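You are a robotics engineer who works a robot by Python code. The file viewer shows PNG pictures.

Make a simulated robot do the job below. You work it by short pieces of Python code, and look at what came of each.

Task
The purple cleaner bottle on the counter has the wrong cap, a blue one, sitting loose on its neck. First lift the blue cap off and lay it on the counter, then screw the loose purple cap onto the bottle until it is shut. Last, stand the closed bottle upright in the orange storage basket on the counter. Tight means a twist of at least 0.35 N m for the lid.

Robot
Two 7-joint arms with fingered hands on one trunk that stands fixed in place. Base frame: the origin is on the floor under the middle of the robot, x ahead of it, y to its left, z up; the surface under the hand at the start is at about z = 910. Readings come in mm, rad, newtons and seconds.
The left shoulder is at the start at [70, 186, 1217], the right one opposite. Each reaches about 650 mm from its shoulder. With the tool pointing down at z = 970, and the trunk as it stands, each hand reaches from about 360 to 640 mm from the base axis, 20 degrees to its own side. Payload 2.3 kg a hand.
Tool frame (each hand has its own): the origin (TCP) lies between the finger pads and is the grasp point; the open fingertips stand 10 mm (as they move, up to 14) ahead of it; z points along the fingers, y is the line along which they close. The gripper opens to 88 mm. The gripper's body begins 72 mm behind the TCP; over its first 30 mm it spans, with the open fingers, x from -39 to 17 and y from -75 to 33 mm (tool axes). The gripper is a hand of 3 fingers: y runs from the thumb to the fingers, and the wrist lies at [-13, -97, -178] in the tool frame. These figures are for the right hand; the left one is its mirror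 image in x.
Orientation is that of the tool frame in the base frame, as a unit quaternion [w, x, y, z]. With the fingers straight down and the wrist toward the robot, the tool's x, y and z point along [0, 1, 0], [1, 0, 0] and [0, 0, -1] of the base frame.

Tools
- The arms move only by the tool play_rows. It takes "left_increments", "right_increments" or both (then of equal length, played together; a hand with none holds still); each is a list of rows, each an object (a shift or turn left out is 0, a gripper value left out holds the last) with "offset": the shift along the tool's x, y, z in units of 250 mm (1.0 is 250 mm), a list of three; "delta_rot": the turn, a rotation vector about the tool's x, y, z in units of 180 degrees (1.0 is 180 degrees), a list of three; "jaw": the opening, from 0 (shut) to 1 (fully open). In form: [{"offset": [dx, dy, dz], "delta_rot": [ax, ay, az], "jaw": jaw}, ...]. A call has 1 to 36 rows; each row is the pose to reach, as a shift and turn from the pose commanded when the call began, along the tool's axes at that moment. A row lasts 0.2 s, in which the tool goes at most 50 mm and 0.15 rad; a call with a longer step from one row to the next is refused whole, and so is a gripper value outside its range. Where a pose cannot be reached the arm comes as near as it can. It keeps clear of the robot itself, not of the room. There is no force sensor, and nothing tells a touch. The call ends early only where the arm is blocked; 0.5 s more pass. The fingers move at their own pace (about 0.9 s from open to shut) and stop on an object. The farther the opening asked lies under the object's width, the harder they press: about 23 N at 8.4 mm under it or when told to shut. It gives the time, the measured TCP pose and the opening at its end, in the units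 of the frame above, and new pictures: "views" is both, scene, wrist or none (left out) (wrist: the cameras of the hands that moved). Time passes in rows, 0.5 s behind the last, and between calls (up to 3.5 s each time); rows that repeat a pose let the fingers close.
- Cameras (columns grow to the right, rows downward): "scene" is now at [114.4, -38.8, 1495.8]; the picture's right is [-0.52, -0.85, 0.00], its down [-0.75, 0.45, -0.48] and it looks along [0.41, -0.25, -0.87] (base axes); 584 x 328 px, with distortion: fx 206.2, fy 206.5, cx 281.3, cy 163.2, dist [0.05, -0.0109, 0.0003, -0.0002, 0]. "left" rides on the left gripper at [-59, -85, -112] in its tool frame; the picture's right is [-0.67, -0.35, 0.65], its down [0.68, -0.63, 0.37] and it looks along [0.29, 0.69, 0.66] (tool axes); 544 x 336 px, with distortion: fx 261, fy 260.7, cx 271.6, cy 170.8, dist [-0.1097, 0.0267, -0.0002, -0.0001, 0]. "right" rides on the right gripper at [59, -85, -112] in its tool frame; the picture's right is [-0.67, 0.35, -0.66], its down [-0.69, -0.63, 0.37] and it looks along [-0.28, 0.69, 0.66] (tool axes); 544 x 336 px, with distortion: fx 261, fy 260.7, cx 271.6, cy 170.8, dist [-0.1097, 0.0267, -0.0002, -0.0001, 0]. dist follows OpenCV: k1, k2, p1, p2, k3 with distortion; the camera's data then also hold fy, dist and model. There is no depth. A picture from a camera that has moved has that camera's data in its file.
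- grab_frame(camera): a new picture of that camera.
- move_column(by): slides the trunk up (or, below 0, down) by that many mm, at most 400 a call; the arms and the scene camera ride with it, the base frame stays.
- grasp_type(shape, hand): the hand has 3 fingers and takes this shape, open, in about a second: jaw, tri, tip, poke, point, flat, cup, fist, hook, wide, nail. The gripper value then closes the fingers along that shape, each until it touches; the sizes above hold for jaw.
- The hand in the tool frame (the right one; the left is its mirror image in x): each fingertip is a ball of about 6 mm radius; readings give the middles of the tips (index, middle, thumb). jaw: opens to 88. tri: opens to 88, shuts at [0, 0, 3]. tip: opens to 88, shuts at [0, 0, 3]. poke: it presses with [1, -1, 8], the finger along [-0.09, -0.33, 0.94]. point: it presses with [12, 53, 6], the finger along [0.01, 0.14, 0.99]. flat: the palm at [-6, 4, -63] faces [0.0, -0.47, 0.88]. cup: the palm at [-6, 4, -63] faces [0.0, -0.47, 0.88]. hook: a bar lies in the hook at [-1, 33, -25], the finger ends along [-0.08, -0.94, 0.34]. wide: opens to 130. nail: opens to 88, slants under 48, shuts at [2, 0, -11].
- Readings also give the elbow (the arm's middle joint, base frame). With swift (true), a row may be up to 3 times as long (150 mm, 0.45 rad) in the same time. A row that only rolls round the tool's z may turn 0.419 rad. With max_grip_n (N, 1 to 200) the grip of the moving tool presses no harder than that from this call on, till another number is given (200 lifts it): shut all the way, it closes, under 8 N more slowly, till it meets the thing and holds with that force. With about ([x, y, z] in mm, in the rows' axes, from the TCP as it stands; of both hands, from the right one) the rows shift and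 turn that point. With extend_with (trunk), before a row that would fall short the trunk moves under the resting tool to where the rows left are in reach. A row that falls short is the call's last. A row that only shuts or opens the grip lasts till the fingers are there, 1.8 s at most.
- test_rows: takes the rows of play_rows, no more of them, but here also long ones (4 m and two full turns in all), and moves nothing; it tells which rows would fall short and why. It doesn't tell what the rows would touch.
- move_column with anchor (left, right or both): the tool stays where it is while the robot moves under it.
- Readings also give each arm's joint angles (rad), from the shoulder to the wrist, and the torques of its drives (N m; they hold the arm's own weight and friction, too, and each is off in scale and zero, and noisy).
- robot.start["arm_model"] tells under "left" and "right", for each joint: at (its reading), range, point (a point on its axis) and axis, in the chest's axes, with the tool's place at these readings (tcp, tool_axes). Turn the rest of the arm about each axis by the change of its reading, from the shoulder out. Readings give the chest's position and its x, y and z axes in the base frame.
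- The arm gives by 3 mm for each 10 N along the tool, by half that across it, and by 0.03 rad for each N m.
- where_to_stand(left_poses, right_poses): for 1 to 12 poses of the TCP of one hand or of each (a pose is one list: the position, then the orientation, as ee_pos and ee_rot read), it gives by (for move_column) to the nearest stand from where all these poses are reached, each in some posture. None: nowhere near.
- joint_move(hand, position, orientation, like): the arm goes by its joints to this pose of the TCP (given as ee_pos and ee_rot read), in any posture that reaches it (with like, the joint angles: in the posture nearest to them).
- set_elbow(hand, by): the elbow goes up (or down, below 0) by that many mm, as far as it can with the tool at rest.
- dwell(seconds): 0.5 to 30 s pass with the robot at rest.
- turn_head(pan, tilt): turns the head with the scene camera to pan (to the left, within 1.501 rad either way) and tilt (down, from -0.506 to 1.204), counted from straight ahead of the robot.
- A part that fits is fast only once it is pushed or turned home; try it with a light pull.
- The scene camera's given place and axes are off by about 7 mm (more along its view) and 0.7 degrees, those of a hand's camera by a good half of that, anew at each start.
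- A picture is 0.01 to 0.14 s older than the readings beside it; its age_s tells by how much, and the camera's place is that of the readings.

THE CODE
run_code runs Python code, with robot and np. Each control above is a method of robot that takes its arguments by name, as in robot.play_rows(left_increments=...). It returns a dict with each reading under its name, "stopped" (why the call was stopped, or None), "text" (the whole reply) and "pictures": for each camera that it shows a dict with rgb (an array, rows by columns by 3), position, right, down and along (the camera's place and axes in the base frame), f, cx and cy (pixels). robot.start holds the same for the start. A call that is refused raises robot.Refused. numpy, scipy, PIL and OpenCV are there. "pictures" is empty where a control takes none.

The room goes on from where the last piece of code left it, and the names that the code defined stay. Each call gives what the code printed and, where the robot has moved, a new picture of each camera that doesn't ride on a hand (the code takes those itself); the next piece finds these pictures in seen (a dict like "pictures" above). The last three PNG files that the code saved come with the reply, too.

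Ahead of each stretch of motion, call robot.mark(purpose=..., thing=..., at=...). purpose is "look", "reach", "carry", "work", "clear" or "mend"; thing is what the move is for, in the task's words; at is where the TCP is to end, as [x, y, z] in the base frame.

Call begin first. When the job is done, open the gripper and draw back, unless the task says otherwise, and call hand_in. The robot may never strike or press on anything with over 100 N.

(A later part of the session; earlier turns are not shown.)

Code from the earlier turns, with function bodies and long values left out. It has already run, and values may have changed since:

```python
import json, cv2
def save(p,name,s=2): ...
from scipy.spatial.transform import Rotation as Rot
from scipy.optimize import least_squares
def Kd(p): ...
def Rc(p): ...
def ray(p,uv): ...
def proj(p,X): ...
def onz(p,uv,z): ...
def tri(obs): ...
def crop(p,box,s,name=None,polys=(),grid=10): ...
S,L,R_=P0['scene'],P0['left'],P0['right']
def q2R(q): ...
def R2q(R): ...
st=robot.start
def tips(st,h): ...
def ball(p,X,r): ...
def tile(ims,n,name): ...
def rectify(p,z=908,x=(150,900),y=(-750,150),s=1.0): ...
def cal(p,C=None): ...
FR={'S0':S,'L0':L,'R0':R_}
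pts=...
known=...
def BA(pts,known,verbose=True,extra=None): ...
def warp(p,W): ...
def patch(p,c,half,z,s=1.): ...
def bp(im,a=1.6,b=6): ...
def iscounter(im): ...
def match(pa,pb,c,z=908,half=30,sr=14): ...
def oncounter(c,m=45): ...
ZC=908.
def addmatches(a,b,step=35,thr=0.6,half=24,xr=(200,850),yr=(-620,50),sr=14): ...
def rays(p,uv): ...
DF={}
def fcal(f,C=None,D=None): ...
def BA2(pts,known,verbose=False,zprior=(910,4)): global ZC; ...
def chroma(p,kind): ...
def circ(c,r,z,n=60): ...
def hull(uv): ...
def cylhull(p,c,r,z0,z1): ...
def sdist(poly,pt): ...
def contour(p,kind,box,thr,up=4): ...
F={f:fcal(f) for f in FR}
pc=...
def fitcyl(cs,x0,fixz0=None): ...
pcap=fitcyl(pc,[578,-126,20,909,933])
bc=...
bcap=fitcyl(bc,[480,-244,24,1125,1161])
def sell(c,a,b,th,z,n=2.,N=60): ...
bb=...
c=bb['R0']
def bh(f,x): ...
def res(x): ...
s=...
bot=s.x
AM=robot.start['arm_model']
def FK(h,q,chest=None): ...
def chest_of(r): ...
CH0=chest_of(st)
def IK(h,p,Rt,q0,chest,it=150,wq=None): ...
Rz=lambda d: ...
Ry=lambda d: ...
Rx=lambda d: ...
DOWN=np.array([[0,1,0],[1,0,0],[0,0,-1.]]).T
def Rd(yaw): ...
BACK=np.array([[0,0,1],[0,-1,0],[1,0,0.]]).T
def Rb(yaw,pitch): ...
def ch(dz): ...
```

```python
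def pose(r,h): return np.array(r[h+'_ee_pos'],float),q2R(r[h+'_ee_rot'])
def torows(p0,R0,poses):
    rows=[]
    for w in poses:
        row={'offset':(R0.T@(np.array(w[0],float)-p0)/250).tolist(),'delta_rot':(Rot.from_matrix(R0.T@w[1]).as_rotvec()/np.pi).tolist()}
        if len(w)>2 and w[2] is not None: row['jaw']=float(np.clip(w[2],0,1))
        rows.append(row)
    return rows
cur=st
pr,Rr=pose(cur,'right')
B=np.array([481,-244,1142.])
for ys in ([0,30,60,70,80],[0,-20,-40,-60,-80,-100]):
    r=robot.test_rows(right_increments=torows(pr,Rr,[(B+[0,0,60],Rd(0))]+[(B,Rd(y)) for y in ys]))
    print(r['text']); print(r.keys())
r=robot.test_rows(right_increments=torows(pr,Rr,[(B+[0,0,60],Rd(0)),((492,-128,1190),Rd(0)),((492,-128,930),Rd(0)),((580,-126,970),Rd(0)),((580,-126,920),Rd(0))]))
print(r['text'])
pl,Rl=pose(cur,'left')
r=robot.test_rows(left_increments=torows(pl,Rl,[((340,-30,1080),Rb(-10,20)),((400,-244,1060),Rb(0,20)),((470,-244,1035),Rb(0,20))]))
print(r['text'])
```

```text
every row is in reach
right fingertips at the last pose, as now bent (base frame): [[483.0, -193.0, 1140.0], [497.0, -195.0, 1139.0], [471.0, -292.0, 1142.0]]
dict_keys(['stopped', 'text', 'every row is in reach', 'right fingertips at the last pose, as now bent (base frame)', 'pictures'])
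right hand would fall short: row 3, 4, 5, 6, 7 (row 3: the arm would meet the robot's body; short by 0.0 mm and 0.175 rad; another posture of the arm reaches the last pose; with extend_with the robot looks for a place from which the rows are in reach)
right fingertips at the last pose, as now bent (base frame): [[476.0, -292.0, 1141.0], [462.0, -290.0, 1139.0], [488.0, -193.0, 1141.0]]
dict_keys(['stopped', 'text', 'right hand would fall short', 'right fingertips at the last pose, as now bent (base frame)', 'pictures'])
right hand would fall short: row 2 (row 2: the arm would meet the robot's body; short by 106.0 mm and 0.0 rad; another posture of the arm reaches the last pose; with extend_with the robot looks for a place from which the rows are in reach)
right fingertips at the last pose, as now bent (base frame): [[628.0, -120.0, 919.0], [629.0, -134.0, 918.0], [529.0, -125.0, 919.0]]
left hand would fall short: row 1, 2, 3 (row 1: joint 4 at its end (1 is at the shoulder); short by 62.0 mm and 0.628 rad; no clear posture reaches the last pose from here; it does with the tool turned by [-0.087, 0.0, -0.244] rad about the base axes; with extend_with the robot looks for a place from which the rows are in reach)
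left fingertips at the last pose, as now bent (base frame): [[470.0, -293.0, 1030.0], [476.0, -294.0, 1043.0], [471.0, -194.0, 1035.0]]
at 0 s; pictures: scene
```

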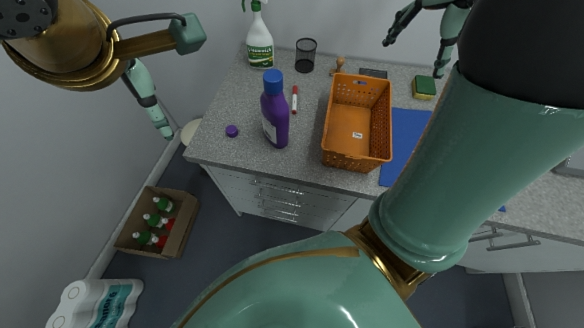

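```python
rng=np.random.default_rng(0)
class Fast:
    def __init__(s,h):
        m=AM[h]; s.a=np.array(m['axis']); s.a/=np.linalg.norm(s.a,axis=1)[:,None]; s.p=np.array(m['point']); s.at=np.array(m['at']); s.tcp=np.array(m['tcp']); s.T=np.array(m['tool_axes']).T
        s.K=np.array([[[0,-a[2],a[1]],[a[2],0,-a[0]],[-a[1],a[0],0]] for a in s.a]); s.K2=s.K@s.K; s.rg=np.array(m['range'])
    def fk(s,Q,chest):
        n=len(Q); R=np.tile(chest[1],(n,1,1)); t=np.tile(chest[0],(n,1)); ps=[];ax=[]
        for i in range(7):
            ps.append(R@s.p[i]+t); ax.append(R@s.a[i]); d=(Q[:,i]-s.at[i])[:,None,None]
            Ri=np.eye(3)+np.sin(d)*s.K[i]+(1-np.cos(d))*s.K2[i]
            t=(R@(s.p[i]-Ri@s.p[i])[...,None])[...,0]+t; R=R@Ri
        return R@s.tcp+t,R@s.T,np.stack(ps,1),np.stack(ax,1)
    def ik(s,p,Rt,chest,n=300,it=60,Q=None):
        lo,hi=s.rg[:,0]+.03,s.rg[:,1]-.03
        Q=rng.uniform(lo,hi,(n,7)) if Q is None else Q.copy()
        for k in range(it):
            P_,T,ps,ax=s.fk(Q,chest)
            e=np.c_[(p-P_)/200,Rot.from_matrix(Rt@T.transpose(0,2,1)).as_rotvec()]
            J=np.concatenate([np.cross(ax,P_[:,None]-ps)/200,ax],2).transpose(0,2,1)
            dq=(J.transpose(0,2,1)@np.linalg.solve(J@J.transpose(0,2,1)+2e-3*np.eye(6),e[...,None]))[...,0]
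            dq*=np.minimum(1,.5/(np.abs(dq).max(1)+1e-9))[:,None]; Q=np.clip(Q+dq,lo,hi)
        ok=np.linalg.norm(e,axis=1)<4e-3
        return Q[ok],ps[ok]
AR={h:Fast(h) for h in ('left','right')}
def margin(h,Q): rg=AR[h].rg; return np.minimum(Q-rg[:,0],rg[:,1]-Q).min(1)
for dz in (0,-60,-120):
  for yaw in (5,-10,-20):
    for pitch in (0,20,35):
        Q,ps=AR['left'].ik(np.array([470,-244,1035.]),Rb(yaw,pitch),ch(dz),n=150)
        if len(Q):
            i=margin('left',Q).argmax(); print(dz,yaw,pitch,len(Q),Q[i],margin('left',Q)[i].round(2),ps[i,3].round(),ps[i,5].round())
        else: print(dz,yaw,pitch,None)
```

```text
0 5 0 None
0 5 20 None
0 5 35 None
0 -10 0 None
0 -10 20 None
0 -10 35 None
0 -20 0 15 [ 0.97 -0.32  1.62  0.83 -1.34  0.28 -2.36] 0.08 [ 244.   92. 1102.] [ 336.  -92. 1048.]
0 -20 20 32 [ 1.2  -0.31  1.56  0.93  0.25  0.28  2.81] 0.09 [ 267.   95. 1142.] [ 350.  -97. 1108.]
0 -20 35 None
-60 5 0 None
-60 5 20 None
-60 5 35 None
-60 -10 0 19 [ 1.16 -0.35  1.55  1.05  2.62 -0.61  0.15] 0.05 [ 259.   86. 1074.] [ 312. -118. 1048.]
-60 -10 20 9 [ 1.34 -0.36  1.62  1.06  0.24  0.62  2.93] 0.04 [ 271.   85. 1112.] [ 327. -120. 1108.]
-60 -10 35 None
-60 -20 0 43 [ 1.16 -0.25  1.59  1.09  2.53 -0.36  0.22] 0.15 [ 268.  108. 1073.] [ 336.  -92. 1048.]
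-60 -20 20 33 [ 1.42 -0.27  1.53  1.07 -2.67 -0.38 -0.32] 0.13 [ 282.  103. 1126.] [ 350.  -97. 1108.]
-60 -20 35 2 [ 1.57 -0.37  1.5   0.84 -1.74 -0.43 -0.91] 0.03 [ 275.   83. 1158.] [ 373. -106. 1147.]
-120 5 0 None
-120 5 20 None
-120 5 35 None
-120 -10 0 12 [ 1.21 -0.34  1.76  1.18 -0.25  0.64  2.91] 0.06 [ 266.   89. 1028.] [ 312. -118. 1048.]
-120 -10 20 10 [ 1.59 -0.35  1.59  1.09  0.51  0.66  2.94] 0.05 [ 277.   86. 1103.] [ 327. -120. 1108.]
-120 -10 35 None
-120 -20 0 34 [ 1.23 -0.24  1.77  1.21 -0.11  0.41  2.8 ] 0.17 [ 276.  111. 1029.] [ 336.  -92. 1048.]
-120 -20 20 37 [ 1.6  -0.26  1.57  1.11 -2.4  -0.44 -0.46] 0.14 [ 285.  105. 1105.] [ 350.  -97. 1108.]
-120 -20 35 None
at 0 s; pictures: none, as the robot has not moved
```

```python
NAT=np.array([[0,0,-1],[0,1,0],[1,0,0.]]).T
def Rn(yaw,pitch): return Rz(yaw)@Ry(pitch)@NAT
print(np.linalg.det(NAT))
for dz in (0,-60):
  for yaw in (-85,-75):
    for pitch in (0,15,30):
        Q,ps=AR['left'].ik(np.array([481,-250,1030.]),Rn(yaw,pitch),ch(dz),n=200)
        if len(Q):
            for sg in (1,-1):
                k=np.where(Q[:,5]*sg>0)[0]
                if len(k):
                    i=k[margin('left',Q[k]).argmax()]; print(dz,yaw,pitch,len(k),Q[i],margin('left',Q)[i].round(2),ps[i,3].round(),ps[i,5].round())
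        else: print(dz,yaw,pitch,None)
for dz in (0,-50):
  for yaw in (80,60,30,0,-30,-60,-90):
    Q,ps=AR['right'].ik(B,Rd(yaw),ch(dz),n=400)
    print('dz',dz,'yaw',yaw)
    for sg in (1,-1):
        k=np.where(Q[:,5]*sg>0)[0]
        if len(k):
            k=k[np.argsort(ps[k,3,2])]
            for i in k[[0,len(k)//2,-1]]: print('    ',Q[i],ps[i,3].round())
```

```text
1.0
0 -85 0 None
0 -85 15 6 [ 1.1  -0.37  1.55  0.65 -0.55  0.24  0.05] 0.04 [ 253.   83. 1125.] [ 369.  -84. 1064.]
0 -85 15 17 [ 1.14 -0.37  1.46  0.65  2.58 -0.26 -2.97] 0.03 [ 255.   82. 1130.] [ 369.  -84. 1064.]
0 -85 30 None
0 -75 0 None
0 -75 15 None
0 -75 30 None
-60 -85 0 17 [ 1.13 -0.31  1.57  0.77 -1.    0.35  0.63] 0.09 [ 261.   95. 1069.] [ 369.  -81. 1018.]
-60 -85 0 9 [ 1.2  -0.32  1.43  0.77  2.2  -0.4  -2.4 ] 0.08 [ 264.   93. 1078.] [ 369.  -81. 1017.]
-60 -85 15 28 [ 1.27 -0.27  1.57  0.93 -0.01  0.4  -0.37] 0.14 [ 275.  104. 1094.] [ 369.  -84. 1064.]
-60 -85 30 8 [ 1.37 -0.33  1.63  0.89  0.54  0.58 -1.  ] 0.07 [ 275.   91. 1118.] [ 371.  -99. 1108.]
-60 -85 30 10 [ 1.41 -0.33  1.57  0.89 -2.58 -0.56  2.2 ] 0.08 [ 276.   91. 1124.] [ 370.  -99. 1108.]
-60 -75 0 4 [ 1.09 -0.36  1.57  0.83 -0.72  0.59  0.31] 0.04 [ 253.   84. 1063.] [ 341. -103. 1017.]
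-60 -75 0 7 [ 1.07 -0.36  1.62  0.83  2.4  -0.57 -2.86] 0.04 [ 251.   84. 1060.] [ 341. -103. 1017.]
-60 -75 15 15 [ 1.23 -0.32  1.58  0.98 -0.1   0.67 -0.29] 0.08 [ 268.   91. 1089.] [ 342. -106. 1064.]
-60 -75 30 None
dz 0 yaw 80
dz 0 yaw 60
     [1.45 0.66 2.54 0.92 1.42 1.77 2.31] [ 260. -315. 1214.]
     [-1.    2.42 -2.29  0.92  2.65  1.25  2.06] [ 232. -325. 1305.]
     [ 2.29  0.27 -0.28  0.92 -2.44  1.31  1.53] [ 249. -254. 1346.]
     [ 1.45  0.66  2.54  0.92 -1.72 -1.77 -0.83] [ 260. -315. 1214.]
     [ 2.09  0.76  1.    0.93 -0.61 -1.28 -1.04] [ 232. -329. 1296.]
     [ 2.31  0.35 -0.12  0.93  0.52 -1.26 -1.54] [ 244. -267. 1346.]
dz 0 yaw 30
     [ 1.55 -0.26 -2.08  1.39 -0.73  1.98  1.84] [ 297. -147. 1224.]
     [ 2.13 -0.29 -1.16  1.39 -1.49  1.43  1.58] [ 266. -142. 1330.]
     [ 2.51  0.11 -0.39  1.39 -2.28  0.87  1.77] [ 221. -220. 1389.]
     [ 1.3   0.8   2.54  1.39 -1.87 -1.63 -0.14] [ 238. -341. 1192.]
     [ 2.3   0.89  0.86  1.39 -0.98 -0.93 -0.24] [ 197. -353. 1312.]
     [ 2.54  0.19 -0.28  1.39  0.7  -0.8  -1.28] [ 214. -236. 1390.]
dz 0 yaw 0
     [ 1.26 -0.25 -2.54  1.62 -0.56  1.98  2.48] [ 290. -143. 1167.]
     [ 2.16  0.95  1.18  1.62  1.51  1.13 -2.46] [ 200. -360. 1294.]
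     [ 2.63  0.02 -0.29  1.62 -2.53  0.46  2.45] [ 200. -196. 1408.]
     [ 1.26 -0.25 -2.54  1.62  2.58 -1.98 -0.66] [ 290. -143. 1167.]
     [-0.63  2.38 -2.54  1.62 -1.33 -0.82  0.65] [ 188. -335. 1348.]
     [ 2.65  0.09 -0.21  1.62  0.38 -0.42 -0.52] [ 196. -211. 1409.]
dz 0 yaw -30
     [ 1.33  0.65  2.4   1.62  0.68  1.98 -2.18] [ 260. -312. 1190.]
     [-0.83  2.41 -2.22  1.62  1.47  1.27 -1.8 ] [ 214. -325. 1332.]
     [ 2.65  0.03 -0.06  1.62  2.56  0.51 -2.24] [ 198. -194. 1409.]
     [ 1.33  0.65  2.4   1.62 -2.46 -1.98  0.97] [ 260. -312. 1190.]
     [-0.75  2.46 -2.35  1.62 -1.6  -1.18  1.35] [ 211. -317. 1345.]
     [ 2.65  0.01 -0.07  1.62 -0.54 -0.5   0.87] [ 198. -191. 1409.]
dz 0 yaw -60
     [ 1.74  0.61  1.74  1.4   0.99  1.98 -1.52] [ 267. -298. 1257.]
     [ 2.06  0.59  1.22  1.4   1.34  1.72 -1.4 ] [ 252. -294. 1307.]
     [ 2.52 -0.02  0.06  1.4   2.4   0.94 -1.64] [ 222. -179. 1391.]
     [ 1.74  0.61  1.74  1.4  -2.15 -1.98  1.62] [ 267. -298. 1257.]
     [ 2.42  0.32  0.53  1.4  -1.29 -1.27  1.73] [ 231. -246. 1371.]
     [ 2.52 -0.03  0.04  1.4  -0.73 -0.93  1.49] [ 222. -177. 1391.]
dz 0 yaw -90
     [ 1.45 -0.37 -2.54  0.95 -1.49  1.91 -2.15] [ 289. -115. 1211.]
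     [ 1.97  0.34  1.22  0.95  1.41  1.94 -1.14] [ 279. -241. 1298.]
     [ 2.27 -0.06  0.1   0.95  2.45  1.45 -1.33] [ 259. -171. 1349.]
     [ 1.45 -0.37 -2.54  0.95  1.65 -1.91  0.99] [ 289. -115. 1211.]
     [ 2.09  0.27  0.92  0.95 -1.47 -1.81  2.  ] [ 273. -230. 1318.]
     [ 2.28 -0.07  0.06  0.95 -0.65 -1.43  1.8 ] [ 259. -168. 1349.]
dz -50 yaw 80
dz -50 yaw 60
     [1.67 0.56 2.54 0.7  1.34 1.87 2.26] [ 268. -297. 1206.]
     [2.16 0.63 0.95 0.7  2.62 1.46 2.08] [ 240. -306. 1266.]
     [ 2.3   0.29 -0.24  0.69 -2.51  1.48  1.69] [ 247. -257. 1297.]
     [ 1.66  0.56  2.54  0.7  -1.8  -1.87 -0.88] [ 268. -297. 1206.]
     [-0.97  2.52 -2.25  0.7  -0.48 -1.45 -1.07] [ 239. -305. 1268.]
     [ 2.31  0.33 -0.12  0.7   0.51 -1.46 -1.41] [ 245. -263. 1297.]
dz -50 yaw 30
     [ 1.74 -0.23 -2.02  1.24 -0.86  1.98  1.89] [ 293. -154. 1216.]
     [ 2.23 -0.24 -1.18  1.24 -1.6   1.49  1.72] [ 256. -152. 1300.]
     [ 2.59  0.15 -0.33  1.24 -2.49  0.98  1.99] [ 207. -228. 1348.]
     [ 1.49  0.72  2.54  1.24 -1.9  -1.75 -0.16] [ 252. -327. 1173.]
     [ 2.12 -0.27 -1.35  1.24  1.69 -1.61 -1.42] [ 265. -146. 1283.]
     [ 2.58  0.13 -0.36  1.25  0.69 -0.99 -1.17] [ 208. -224. 1348.]
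dz -50 yaw 0
     [ 1.44  0.69  2.54  1.48  0.94  1.86 -2.73] [ 255. -322. 1164.]
     [ 2.04  0.91  1.55  1.48  1.47  1.4  -2.56] [ 212. -352. 1239.]
     [ 2.72  0.06 -0.24  1.48 -2.83  0.62  2.72] [ 184. -205. 1368.]
     [ 1.49 -0.27 -2.44  1.48  2.4  -1.98 -0.71] [ 295. -138. 1167.]
     [ 2.55  0.74  0.71  1.48 -1.22 -0.99  0.53] [ 185. -329. 1307.]
     [ 2.73  0.09 -0.21  1.48  0.24 -0.61 -0.37] [ 182. -211. 1368.]
dz -50 yaw -30
     [ 1.6   0.66  2.23  1.49  0.84  1.98 -2.17] [ 261. -312. 1188.]
     [-0.95  2.39 -1.85  1.49  1.4   1.53 -1.95] [ 222. -326. 1269.]
     [ 2.72  0.04 -0.05  1.49  2.69  0.69 -2.41] [ 184. -195. 1368.]
     [ 1.6   0.66  2.23  1.49 -2.3  -1.98  0.97] [ 261. -312. 1188.]
     [-0.77  2.45 -2.13  1.49 -1.59 -1.38  1.21] [ 211. -317. 1295.]
     [ 2.72 -0.   -0.1   1.49 -0.36 -0.67  0.67] [ 185. -187. 1368.]
dz -50 yaw -60
     [ 1.94  0.55  1.64  1.26  1.11  1.98 -1.6 ] [ 263. -286. 1245.]
     [ 2.17  0.52  1.24  1.26  1.41  1.78 -1.53] [ 248. -281. 1279.]
     [ 2.58 -0.02  0.05  1.26  2.48  1.1  -1.79] [ 212. -179. 1350.]
     [ 1.94  0.55  1.64  1.26 -2.03 -1.98  1.54] [ 263. -286. 1245.]
     [ 2.5  -0.37 -0.49  1.26  0.07 -0.98  0.92] [ 216. -113. 1330.]
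     [ 2.58 -0.03  0.05  1.26 -0.65 -1.09  1.34] [ 211. -178. 1350.]
dz -50 yaw -90
     [ 1.65 -0.3  -2.52  0.73 -1.48  1.98 -2.12] [ 290. -130. 1205.]
     [ 2.17  0.17  0.83  0.73  1.77  1.86 -1.33] [ 268. -207. 1284.]
     [ 2.28 -0.07  0.07  0.73  2.49  1.62 -1.48] [ 258. -168. 1300.]
     [ 1.65 -0.3  -2.51  0.73  1.65 -1.97  1.02] [ 290. -130. 1205.]
     [ 2.2  -0.33 -0.71  0.73  0.1  -1.54  1.38] [ 260. -127. 1284.]
     [ 2.28 -0.07  0.06  0.73 -0.64 -1.62  1.66] [ 258. -167. 1300.]
at 0 s; pictures: none, as the robot has not moved
```

```python
def T2(Lp=None,Rp=None,r=None):
    r=cur if r is None else r; kw={}
    n=max(len(Lp or []),len(Rp or []))
    if Lp: kw['left_increments']=torows(*pose(r,'left'),Lp+[Lp[-1]]*(n-len(Lp)))
    if Rp: kw['right_increments']=torows(*pose(r,'right'),Rp+[Rp[-1]]*(n-len(Rp)))
    try: t=robot.test_rows(**kw)['text']
    except robot.Refused as e: t='REFUSED '+str(e)
    print(' | '.join(l for l in t.split('\n') if 'fingertips' not in l))
for yaw in (-85,-92):
  for pitch in (8,15):
    print(yaw,pitch,end=' ')
    Rg=Rn(yaw,pitch); G=np.array([481,-248,1045.])
    T2([((460,40,1110),Rn(yaw,25)),(G-100*Rg[:,2],Rg),(G-30*Rg[:,2],Rg),(G,Rg)])
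SB=((460,40,1110),Rn(-85,25))
print('roll only'); T2([SB],[(B+[0,0,60],Rd(0))]+[(B,Rd(y)) for y in (0,-10,-20,-30,-45,-60,-80,-100)])
print('with pick'); 
seq=[(B+[0,0,60],Rd(0)),(B,Rd(0)),(B+[0,0,50],Rd(0)),((492,-128,1190),Rd(0)),((492,-128,930),Rd(0)),((580,-126,970),Rd(0)),((580,-126,920),Rd(0)),((540,-126,1190),Rd(0)),(B+[0,0,40],Rd(30))]
T2([SB],seq+[(B,Rd(y)) for y in (60,70,30,0,-20,-40,-60,-80,-100)])
```

```text
-85 8 every row is in reach
-85 15 every row is in reach
-92 8 every row is in reach
-92 15 every row is in reach
roll only
right hand would fall short: row 1, 4, 5, 6, 7, 8, 9 (row 1: the arm would meet the robot's body; short by 109.0 mm and 0.0 rad; another posture of the arm reaches the last pose; with extend_with the robot looks for a place from which the rows are in reach)
with pick
right hand would fall short: row 1, 4, 15, 16, 17, 18 (row 1: the arm would meet the robot's body; short by 109.0 mm and 0.0 rad; another posture of the arm reaches the last pose; with extend_with the robot looks for a place from which the rows are in reach)
at 0 s; pictures: scene
```

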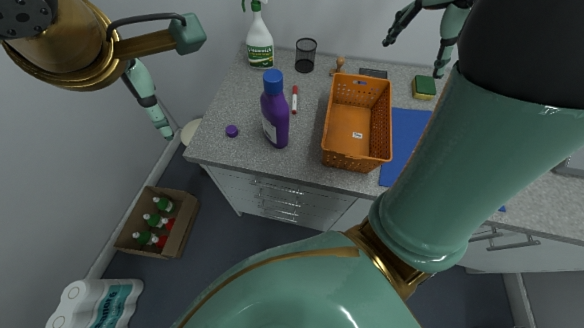

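```python
H=(pr,Rr)
print('left first'); T2([SB],[H]+seq+[(B,Rd(y)) for y in (60,70,30,0,-10,-20,-40,-60,-80,-100)])
print('right only'); T2(None,[H]+seq+[(B,Rd(y)) for y in (60,70,30,0,-10,-20,-40,-60,-80,-100)])
for y in (10,20,30):
    s2=[(B+[0,0,60],Rd(y)),(B,Rd(y)),(B+[0,0,50],Rd(y)),((492,-128,1190),Rd(y)),((492,-128,930),Rd(y)),((580,-126,970),Rd(y)),((580,-126,920),Rd(y)),((540,-126,1190),Rd(y)),(B+[0,0,40],Rd(30))]
    print(y); T2([SB],s2)
```

```text
left first
right hand would fall short: row 5, 17, 18, 19, 20 (row 5: the arm would meet the robot's body; short by 88.0 mm and 0.0 rad; another posture of the arm reaches the last pose; with extend_with the robot looks for a place from which the rows are in reach)
right only
right hand would fall short: row 2, 5, 17, 18, 19, 20 (row 2: the arm would meet the robot's body; short by 109.0 mm and 0.0 rad; another posture of the arm reaches the last pose; with extend_with the robot looks for a place from which the rows are in reach)
10
right hand would fall short: row 4 (row 4: the arm would meet the robot's body; short by 75.0 mm and 0.0 rad; another posture of the arm reaches the last pose; with extend_with the robot looks for a place from which the rows are in reach)
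20
right hand would fall short: row 4 (row 4: the arm would meet the robot's body; short by 84.0 mm and 0.0 rad; another posture of the arm reaches the last pose; with extend_with the robot looks for a place from which the rows are in reach)
30
right hand would fall short: row 4, 7 (row 4: the arm would meet the robot's body; short by 56.0 mm and 0.0 rad; another posture of the arm reaches the last pose; with extend_with the robot looks for a place from which the rows are in reach)
at 0 s; pictures: scene
```

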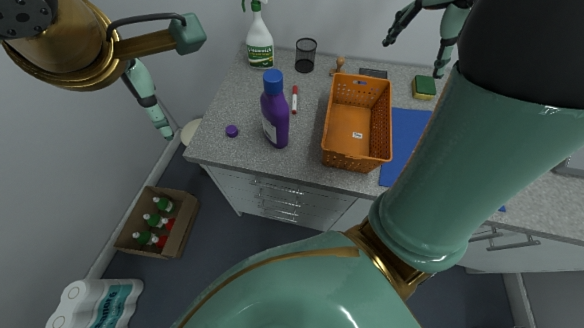

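```python
q0=np.array(st['right_joint angles'])
for tgt,yaw in [((481,-244,1215),0),((481,-244,1215),20),((470,-255,1225),30)]:
    Q,ps=AR['right'].ik(np.array(tgt,float),Rd(yaw),ch(0),n=800)
    k=np.where((Q[:,5]<0)&(Q[:,0]>1))[0]; k=k[np.argsort(Q[k,2])]
    print(tgt,yaw)
    for j3 in (-.2,.1,.4,.7):
        i=k[np.abs(Q[k,2]-j3).argmin()]
        QQ=q0+np.linspace(0,1,11)[:,None]*(Q[i]-q0); P_,T,pp,_=AR['right'].fk(QQ,ch(0))
        print(Q[i],ps[i,3].round(),'tilt',np.degrees(np.arccos(-T[:,2,2])).max().round())
        print('    ',P_[[2,4,6,8,9]].round().astype(int).tolist())
```

```text
(481, -244, 1215) 0
code17:10: RuntimeWarning: invalid value encountered in arccos
  print(Q[i],ps[i,3].round(),'tilt',np.degrees(np.arccos(-T[:,2,2])).max().round())
[ 2.75  0.1  -0.19  1.4   0.18 -0.71 -0.32] [ 178. -212. 1420.] tilt nan
     [[395, -417, 1324], [465, -437, 1370], [490, -441, 1351], [497, -384, 1274], [493, -322, 1237]]
[ 2.76  0.33  0.1   1.4  -0.38 -0.73  0.06] [ 172. -257. 1412.] tilt nan
     [[394, -410, 1297], [477, -417, 1321], [513, -409, 1308], [516, -357, 1255], [504, -307, 1229]]
[ 2.7   0.54  0.4   1.4  -0.83 -0.87  0.33] [ 175. -295. 1391.] tilt nan
     [[395, -406, 1270], [487, -399, 1275], [529, -378, 1264], [527, -329, 1232], [510, -290, 1218]]
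[ 2.59  0.69  0.68  1.4  -1.12 -1.03  0.45] [ 183. -320. 1368.] tilt nan
     [[400, -400, 1249], [498, -379, 1239], [542, -348, 1229], [535, -303, 1213], [513, -274, 1210]]
(481, -244, 1215) 20
[ 2.68  0.19 -0.2   1.27  0.38 -0.88 -0.81] [ 190. -234. 1409.] tilt nan
     [[400, -431, 1331], [464, -465, 1377], [481, -475, 1343], [488, -403, 1255], [489, -330, 1222]]
[ 2.69  0.39  0.07  1.27 -0.07 -0.85 -0.53] [ 183. -270. 1400.] tilt nan
     [[402, -422, 1307], [482, -442, 1338], [510, -444, 1312], [510, -380, 1243], [500, -318, 1219]]
[ 2.65  0.57  0.36  1.27 -0.49 -0.91 -0.28] [ 182. -302. 1382.] tilt nan
     [[405, -414, 1283], [496, -419, 1296], [532, -409, 1276], [526, -352, 1228], [509, -301, 1213]]
[ 2.53  0.72  0.7   1.27 -0.85 -1.03 -0.1 ] [ 188. -326. 1357.] tilt nan
     [[410, -404, 1257], [511, -390, 1254], [551, -367, 1238], [538, -318, 1211], [515, -282, 1206]]
(470, -255, 1225) 30
[ 2.67  0.27 -0.2   1.17  0.38 -1.05 -0.98] [ 189. -251. 1404.] tilt nan
     [[401, -442, 1334], [458, -485, 1381], [468, -497, 1340], [475, -417, 1250], [477, -341, 1223]]
[ 2.68  0.46  0.11  1.17 -0.04 -1.01 -0.74] [ 182. -286. 1393.] tilt nan
     [[405, -431, 1310], [481, -459, 1342], [502, -464, 1311], [500, -394, 1240], [489, -329, 1220]]
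[ 2.63  0.62  0.39  1.17 -0.4  -1.05 -0.55] [ 182. -311. 1375.] tilt nan
     [[410, -422, 1288], [499, -435, 1307], [527, -431, 1282], [517, -369, 1228], [498, -314, 1216]]
[ 2.54  0.75  0.69  1.17 -0.7  -1.13 -0.39] [ 186. -330. 1355.] tilt nan
     [[416, -411, 1267], [515, -407, 1271], [549, -392, 1252], [530, -339, 1217], [505, -297, 1212]]
at 0 s; pictures: none, as the robot has not moved
```

```python
def show(r):
    print('stopped:',r['stopped'],'t',r['time_s'],'chest',r['chest position'])
    for h in ('left','right'):
        p,R=pose(r,h); print(h,p,'z-axis',R[:,2].round(3).tolist(),'y-axis',R[:,1].round(3).tolist(),'w',r[h+'_gripper_width'],'\n   q',r[h+'_joint angles'],'elbow',r[h+'_elbow'],'\n   tq',r[h+'_joint torques'],'tips',r[h+'_fingertips'])
def snap(tag,cams=('scene','left','right')):
    for c in cams:
        p=robot.grab_frame(camera=c)['pictures'][c]; p['cam']=c; FR[c[0].upper()+tag]=p
robot.mark(purpose='reach',thing='blue cap',at=[481,-244,1210])
cur=robot.joint_move(hand='right',position=[481,-244,1210],orientation=R2q(Rd(0)),like=[2.66,0.58,0.48,1.42,-0.92,-0.9,0.38])
show(cur); ST={'0':st,'1':cur}
snap('1'); save(FR['R1'],'a.png'); save(FR['L1'],'b.png')
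```

```text
stopped: None t 3.8 chest [5.5, -2.3, 1217.7]
left [ 378.6   -4.6 1273.1] z-axis [-0.001, 0.001, -1.0] y-axis [1.0, 0.0, -0.001] w 87.8 
   q [2.51, 0.178, 1.449, 1.456, 1.864, 1.539, -1.885] elbow [206.7, 206.8, 1400.2] 
   tq [4.68, 1.64, 1.75, -1.46, -0.35, -0.14, 0.02] tips [[-4.5, 48.9, 2.3], [9.7, 49.8, 3.0], [-0.8, -49.7, 1.1]]
right [ 481.4 -242.9 1208.7] z-axis [0.0, 0.0, -1.0] y-axis [1.0, 0.001, 0.0] w 88.0 
   q [2.69, 0.613, 0.501, 1.454, -0.977, -0.913, 0.417] elbow [172.9, -306.8, 1383.1] 
   tq [7.22, -2.23, 2.65, -1.65, -0.08, 0.24, 0.05] tips [[4.7, 49.7, 2.5], [-9.1, 50.2, 3.0], [-0.1, -49.9, 1.4]]
at 4 s; pictures: scene, a.png, b.png
```

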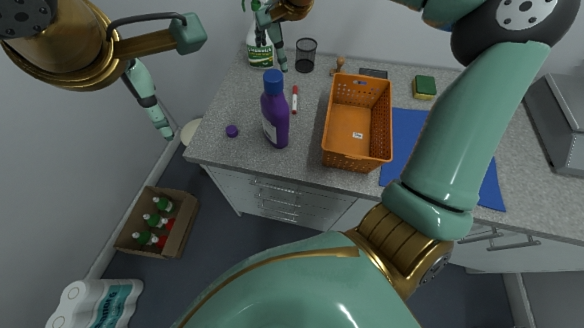

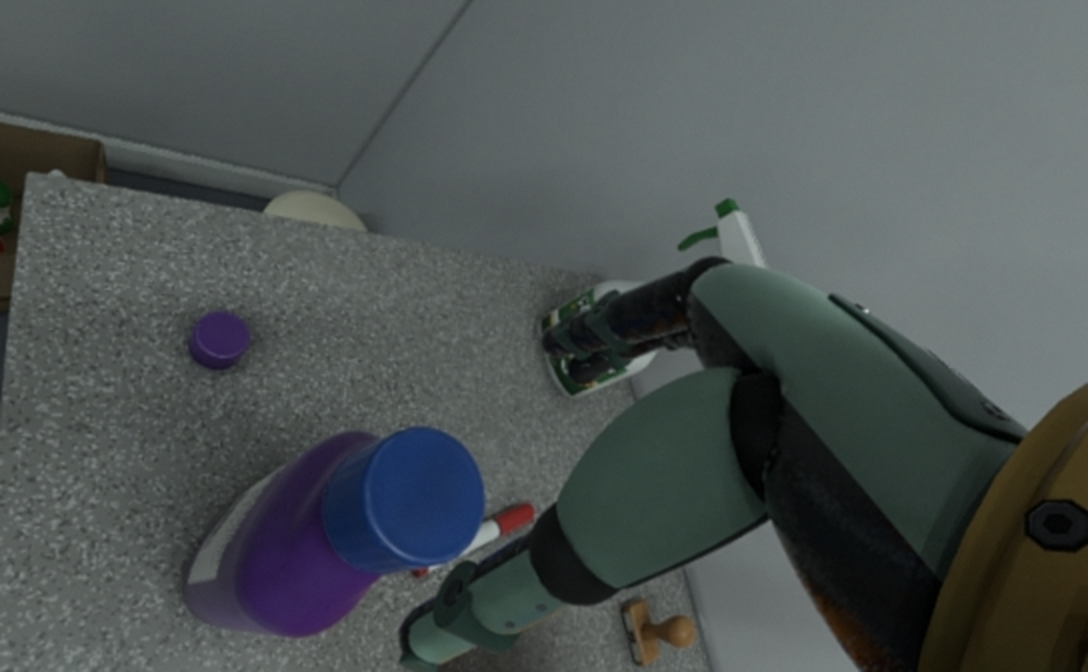

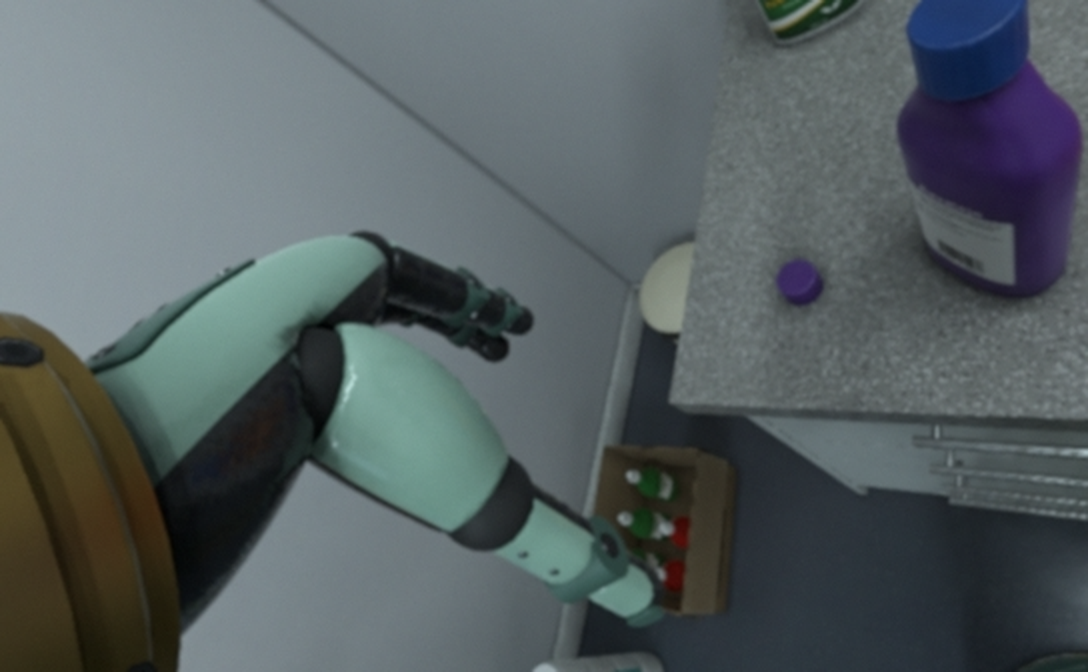

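```python
for a,b in [('R0','R1'),('L0','R1'),('S0','R1'),('S1','R1')]: addmatches(a,b)
W=BA2(pts,known)
for f in DF: print(f,DF[f][:3],np.degrees(DF[f][3:]))
pc['R1']=contour(FR['R1'],'purple',(88,148,132,190),.09)
bc['R1']=contour(FR['R1'],'blue',(152,205,252,295),.2)
pcap=fitcyl(pc,pcap); bcap=fitcyl(bc,bcap)
F1=fcal('R1')
crop(F1,(80,140,260,330),5,'a.png',[cylhull(F1,x[:2],x[2],x[3],x[4]) for x in (pcap,bcap)]+[proj(F1,circ(x[:2],x[2],x[4])) for x in (pcap,bcap)]+[bh('R1',bot)])
pr,Rr=pose(cur,'right')
seq=[(B,Rd(0)),(B+[0,0,50],Rd(0)),((492,-128,1190),Rd(0)),((492,-128,930),Rd(0)),((580,-126,970),Rd(0)),((580,-126,920),Rd(0)),((540,-126,1190),Rd(0)),(B+[0,0,40],Rd(30))]
T2([SB],seq+[(B,Rd(y)) for y in (60,70,30,0,-20,-40,-60,-80,-100)])
```

```text
R0 R1 34 [0.96 0.31] [0.17 0.15]
L0 R1 46 [0.63 0.33] [0.2  0.15]
S0 R1 39 [0.79 0.2 ] [0.33 0.22]
S1 R1 39 [0.88 0.23] [0.33 0.23]
scene [6.76 2.48 5.59] [0.08, 0.34, -0.52]
left [ 1.42  3.11 -2.05] [0.3, 0.08, 0.11]
right [ 4.02 -5.68  2.56] [-0.24, -0.0, -0.2]
ZC 908.516913641568
S0 [-0.04  0.04  0.01] [ 0.    0.   -0.01]
L0 [-0.06  0.01 -0.01] [0.   0.01 0.02]
R0 [ 0.14 -0.07  0.  ] [ 0.02 -0.   -0.01]
S1 [ 0.   -0.08 -0.04] [ 0.01 -0.01 -0.  ]
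L1 [-0. -0. -0.] [-0.  0.  0.]
R1 [-0.05  0.08  0.04] [-0.   -0.01  0.01]
[ 581.49 -125.67   19.29  908.94  931.19] rms 0.22
[ 481.67 -243.75   23.73 1123.63 1160.69] rms 0.32
every row is in reach
at 4 s; pictures: scene, a.png
```

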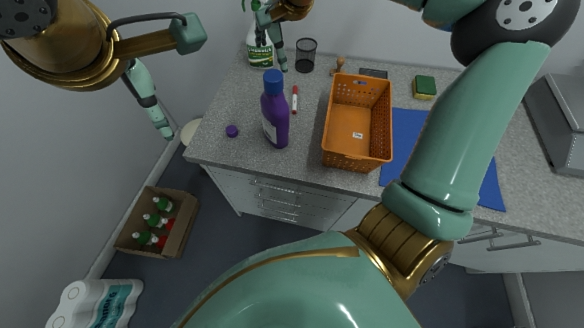

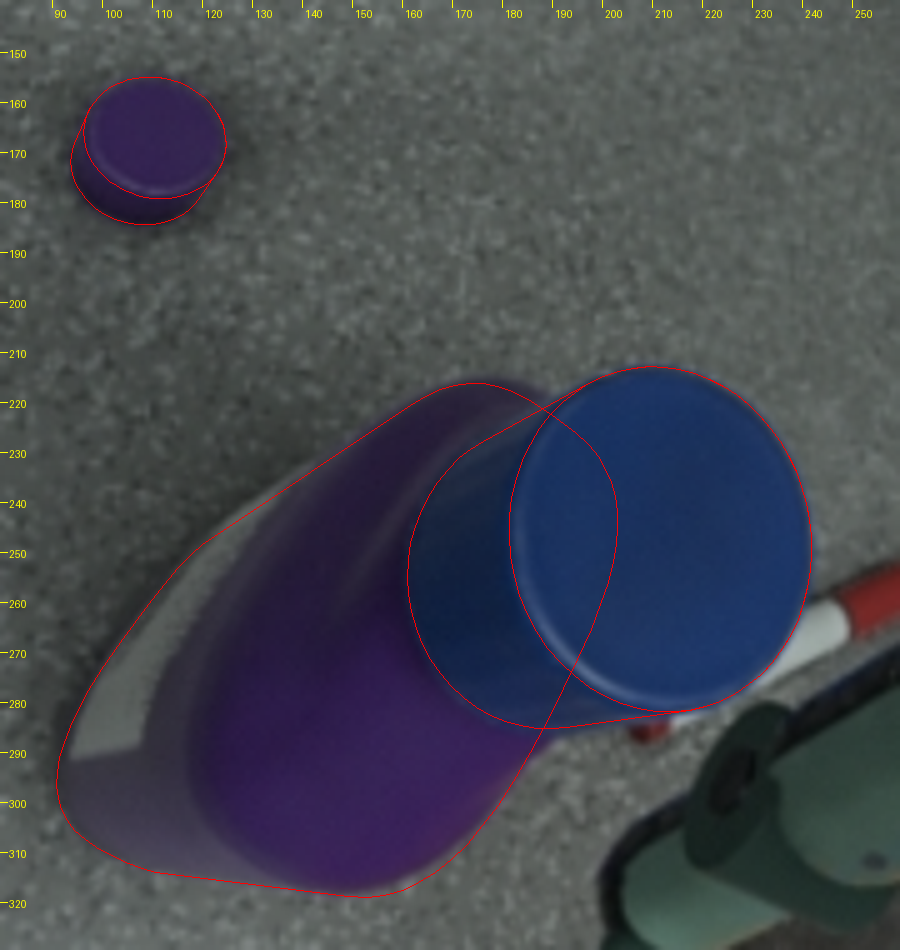

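```python
from scipy.spatial.transform import Slerp
def path(p0,R0,keys,v=40,w=.13,acc=12,blend=20,vend=None,n=None):
    """keys: (pos,R[,jaw]); corners rounded; eased speed. returns poses, one a row"""
    Ps=[np.array(p0,float)]+[np.array(k[0],float) for k in keys]; Rs=[R0]+[k[1] for k in keys]
    seg=[max(np.linalg.norm(Ps[i+1]-Ps[i]),Rot.from_matrix(Rs[i].T@Rs[i+1]).magnitude()*v/w,1e-3) for i in range(len(keys))]
    s=np.r_[0,np.cumsum(seg)]; Lt=s[-1]; sl=Slerp(s,Rot.from_matrix(Rs)); Ps=np.array(Ps)
    ve=acc*.5 if vend is None else vend
    g=np.linspace(0,Lt,600); vel=np.minimum(v,np.minimum(np.sqrt((acc*.5)**2+2*acc*g),np.sqrt(ve**2+acc*(Lt-g))))
    t=np.r_[0,np.cumsum(np.diff(g)/(.5*(vel[1:]+vel[:-1])))]; N=int(np.ceil(t[-1])); N=max(N,n or 0)
    out=[]
    for si in np.interp(np.arange(1,N+1)*t[-1]/N,t,g):
        b=min(blend,si,Lt-si); u=np.clip(si+np.linspace(-b,b,15),0,Lt)
        out.append([np.array([np.interp(u,s,Ps[:,j]).mean() for j in range(3)]),sl(u).mean().as_matrix(),None])
    return out
def jawramp(poses,j0,j1,a=0,b=None):
    b=len(poses) if b is None else b
    for i,w in enumerate(poses):
        if i>=a: w[2]=j0+(j1-j0)*min(1,(i-a+1)/(b-a))
    return poses
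CMD={'left':pose(cur,'left'),'right':(np.array([481,-244,1210.]),Rd(0))}
def play(Lp=None,Rp=None,test=False,**kw):
    global cur
    n=max(len(Lp or []),len(Rp or [])); a={}
    for h,pp in (('left',Lp),('right',Rp)):
        if pp: a[h+'_increments']=torows(*CMD[h],pp+[pp[-1]]*(n-len(pp)))
    if test:
        t=robot.test_rows(**a)['text']; print(n,'rows:',' | '.join(l for l in t.split('\n') if 'fingertips' not in l)); return 'every row is in reach' in t
    cur=robot.play_rows(**a,**kw)
    for h,pp in (('left',Lp),('right',Rp)):
        if pp:
            CMD[h]=(np.array(pp[-1][0],float),pp[-1][1]); p,R=pose(cur,h)
            print(h,'err',p-CMD[h][0],'rot(deg, base)',np.degrees(Rot.from_matrix(R@CMD[h][1].T).as_rotvec()))
    ex=[l for l in cur['text'].split('\n') if not l.startswith(('left_','right_','time_s','chest','head','trunk travel'))]
    print(n,'rows',ex); return cur
CMD['right']=pose(cur,'right')
RG=Rn(-85,12); G=np.array([481,-248,1045.]); SBp=G-285*RG[:,2]
gb=np.array([481.7,-242.3,1146.])
Rp=jawramp(path(*CMD['right'],[(gb,Rd(0))],v=20,acc=7),1,.76)
Rp+=[[gb,Rd(0),0.]]*5
Lp=path(*CMD['left'],[(SBp,RG)],v=45,w=.145,acc=20)
print(len(Rp),len(Lp),SBp)
if play(Lp,Rp,test=True):
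    robot.mark(purpose='reach',thing='blue cap',at=gb.tolist())
    play(Lp,Rp,max_grip_n=12); show(cur); ST['2']=cur
    snap('2'); save(FR['R2'],'a.png'); save(FR['L2'],'b.png')
```

```text
11 12 [ 456.7    29.71 1104.25]
12 rows: every row is in reach
left err [-0.3   0.79 -0.05] rot(deg, base) [-0.11  0.13 -0.2 ]
right err [-0.5 -0.4  0.8] rot(deg, base) [0.   0.   0.08]
12 rows ["left joints allow a turn about the tool's z of: [1.745, -2.443]", "right joints allow a turn about the tool's z of: [1.745, -1.222]"]
stopped: None t 7.2 chest [5.6, -0.1, 1216.5]
left [ 456.4   30.5 1104.2] z-axis [0.081, -0.975, -0.206] y-axis [0.996, 0.084, -0.002] w 87.8 
   q [1.089, 0.962, 1.784, 1.96, 0.232, 0.176, -0.665] elbow [202.7, 362.0, 1148.7] 
   tq [5.03, 1.17, 3.13, 1.26, -0.14, -0.29, 0.0] tips [[-4.5, 48.9, 2.3], [9.7, 49.8, 3.0], [-0.8, -49.7, 1.1]]
right [ 481.2 -242.7 1146.8] z-axis [0.0, 0.0, -1.0] y-axis [1.0, 0.001, 0.0] w 41.4 
   q [2.649, 0.623, 0.368, 1.641, -1.098, -0.668, 0.56] elbow [181.7, -312.7, 1374.7] 
   tq [6.93, -2.07, 2.78, -1.71, -0.08, 0.21, 0.03] tips [[4.6, 25.2, 3.9], [-10.0, 25.7, 3.1], [0.3, -29.9, 2.2]]
at 7 s; pictures: scene, a.png, b.png
```

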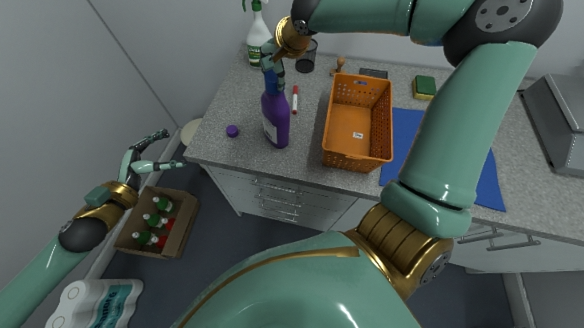

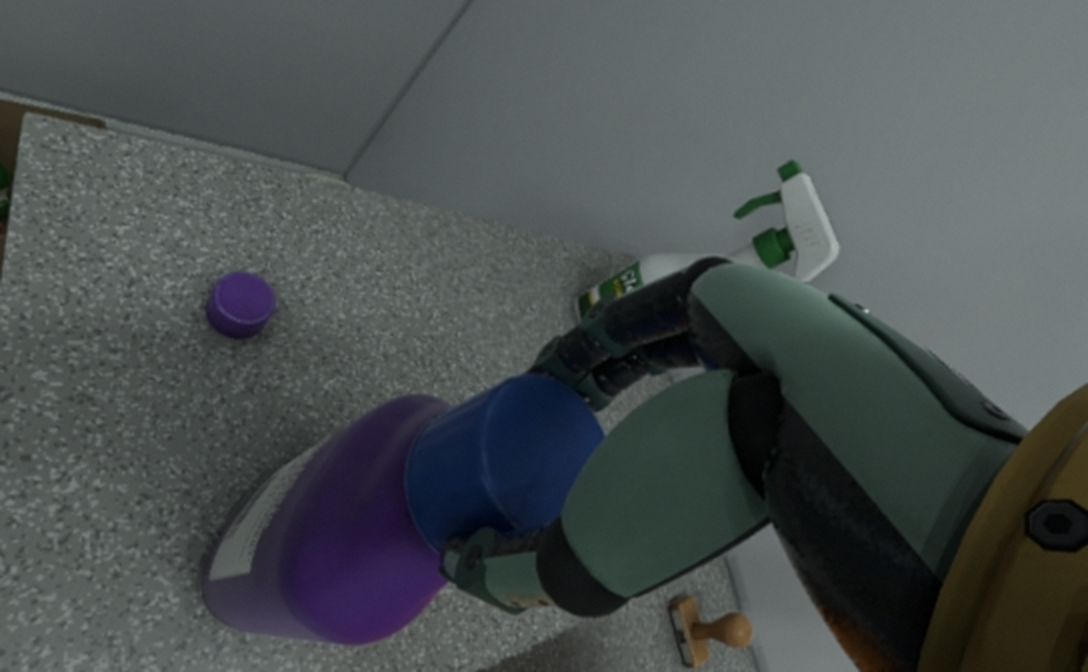

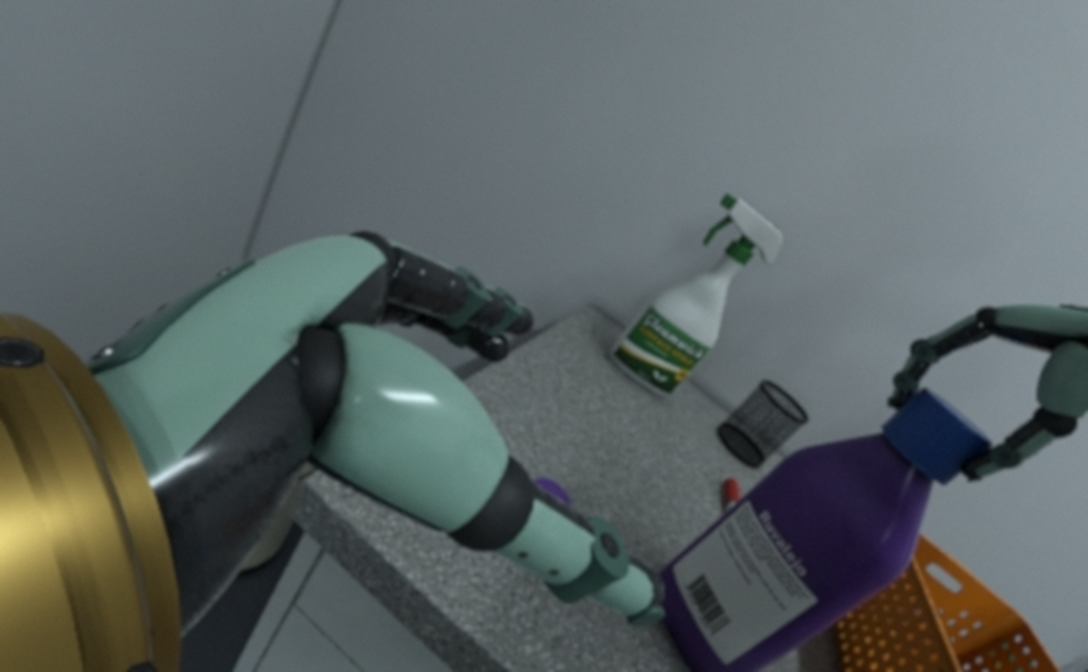

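```python
for a,b in [('R1','R2'),('L2','R2'),('L0','L2'),('S2','R2')]: addmatches(a,b)
W=BA2(pts,known)
tr2=tips(cur,'right')
L2,R2=fcal('L2'),fcal('R2')
tile([crop(L2,(420,150,544,270),7,None,[cylhull(L2,bcap[:2],*bcap[2:])]+[ball(L2,X,4.5) for X in tr2]),crop(R2,(190,160,320,300),6,None,[cylhull(R2,bcap[:2],*bcap[2:]),proj(R2,circ(bcap[:2],bcap[2],bcap[4]))]+[ball(R2,X,4.5) for X in tr2])],2,'a.png')
```

```text
R1 R2 42 [ 0.5 -0.9] [0.31 0.11]
L2 R2 20 [4.05 1.44] [0.5  0.38]
L0 L2 28 [-3.66 -2.1 ] [0.51 0.41]
S2 R2 41 [ 0.34 -0.98] [0.33 0.19]
scene [6.91 2.4  5.96] [0.06, 0.29, -0.6]
left [ 1.06  2.4  -2.56] [0.2, 0.04, 0.08]
right [ 3.85 -5.7   1.57] [-0.16, -0.04, -0.24]
ZC 910.4032116632997
at 7 s; pictures: a.png
```

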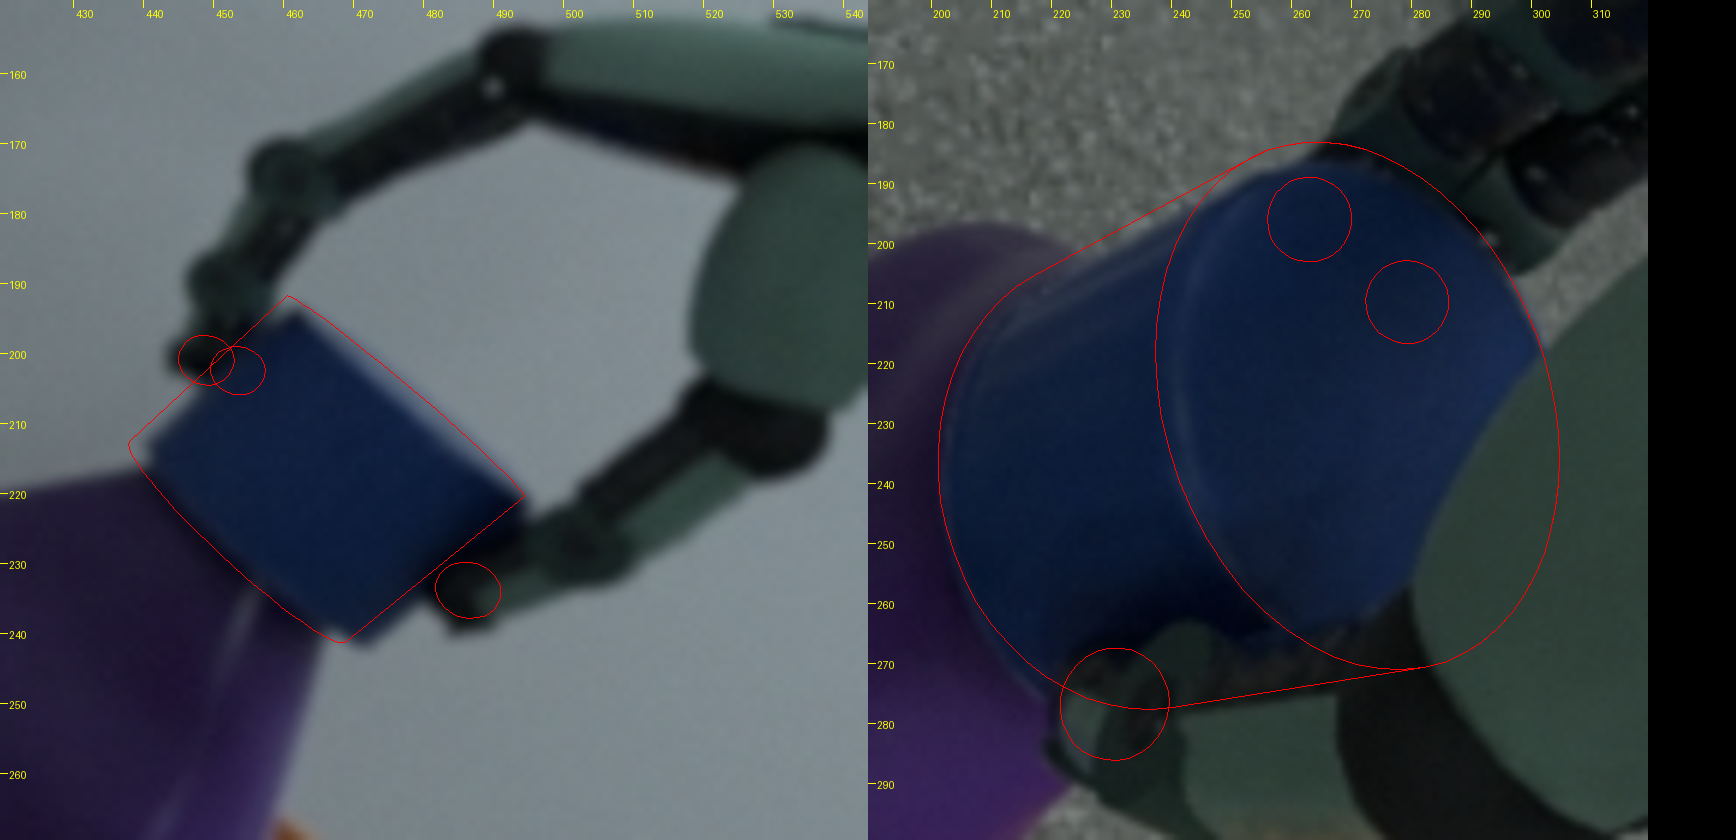

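```python
CMD['right']=(CMD['right'][0],CMD['right'][1])
pb=np.array([479,-140,933.2])
up=path(*CMD['right'],[(gb+[0,0,58],Rd(0)),((480,-165,1200),Rd(0)),((479,-140,1130),Rd(0)),(pb,Rd(0))],v=42,acc=8,blend=20,vend=2.5)
print(np.array([w[0] for w in up]).round(1))
if play(None,up,test=True):
    robot.mark(purpose='carry',thing='blue cap',at=pb.tolist())
    play(None,up); show(cur); ST['3']=cur
    snap('3'); save(FR['R3'],'a.png'); save(FR['L3'],'b.png')
```

```text
[[ 481.7 -242.3 1153.6]
 [ 481.7 -242.3 1168.8]
 [ 481.7 -241.4 1190.5]
 [ 481.3 -224.6 1202.9]
 [ 480.5 -187.2 1201.1]
 [ 479.8 -158.8 1182.5]
 [ 479.2 -145.3 1144.3]
 [ 479.  -140.  1107.1]
 [ 479.  -140.  1072.8]
 [ 479.  -140.  1042.2]
 [ 479.  -140.  1015.3]
 [ 479.  -140.   992.3]
 [ 479.  -140.   972.9]
 [ 479.  -140.   957.4]
 [ 479.  -140.   945.6]
 [ 479.  -140.   937.5]
 [ 479.  -140.   933.2]]
17 rows: every row is in reach
right err [ 0.8 -1.8  3.3] rot(deg, base) [-0.08 -0.08  0.24]
17 rows ["right joints allow a turn about the tool's z of: [0.175, -1.571]"]
stopped: None t 12.7 chest [6.4, 0.8, 1217.0]
left [ 456.8   30.8 1105.6] z-axis [0.082, -0.975, -0.205] y-axis [0.996, 0.084, -0.001] w 87.8 
   q [1.089, 0.96, 1.782, 1.962, 0.234, 0.18, -0.665] elbow [202.7, 362.0, 1148.7] 
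   tq [5.26, 0.42, 3.24, 1.26, -0.11, -0.25, -0.01] tips [[-4.5, 48.9, 2.3], [9.7, 49.8, 3.0], [-0.8, -49.7, 1.1]]
right [ 479.8 -141.8  936.5] z-axis [0.001, -0.001, -1.0] y-axis [1.0, 0.004, 0.001] w 40.7 
   q [2.068, -0.122, 0.019, 1.71, 0.124, 0.295, -0.003] elbow [282.2, -157.0, 1308.6] 
   tq [8.89, 0.68, -0.28, -1.32, 0.0, 0.23, 0.02] tips [[4.6, 25.2, 3.9], [-8.6, 25.4, 3.2], [-1.3, -30.2, 2.5]]
at 13 s; pictures: scene, a.png, b.png
```

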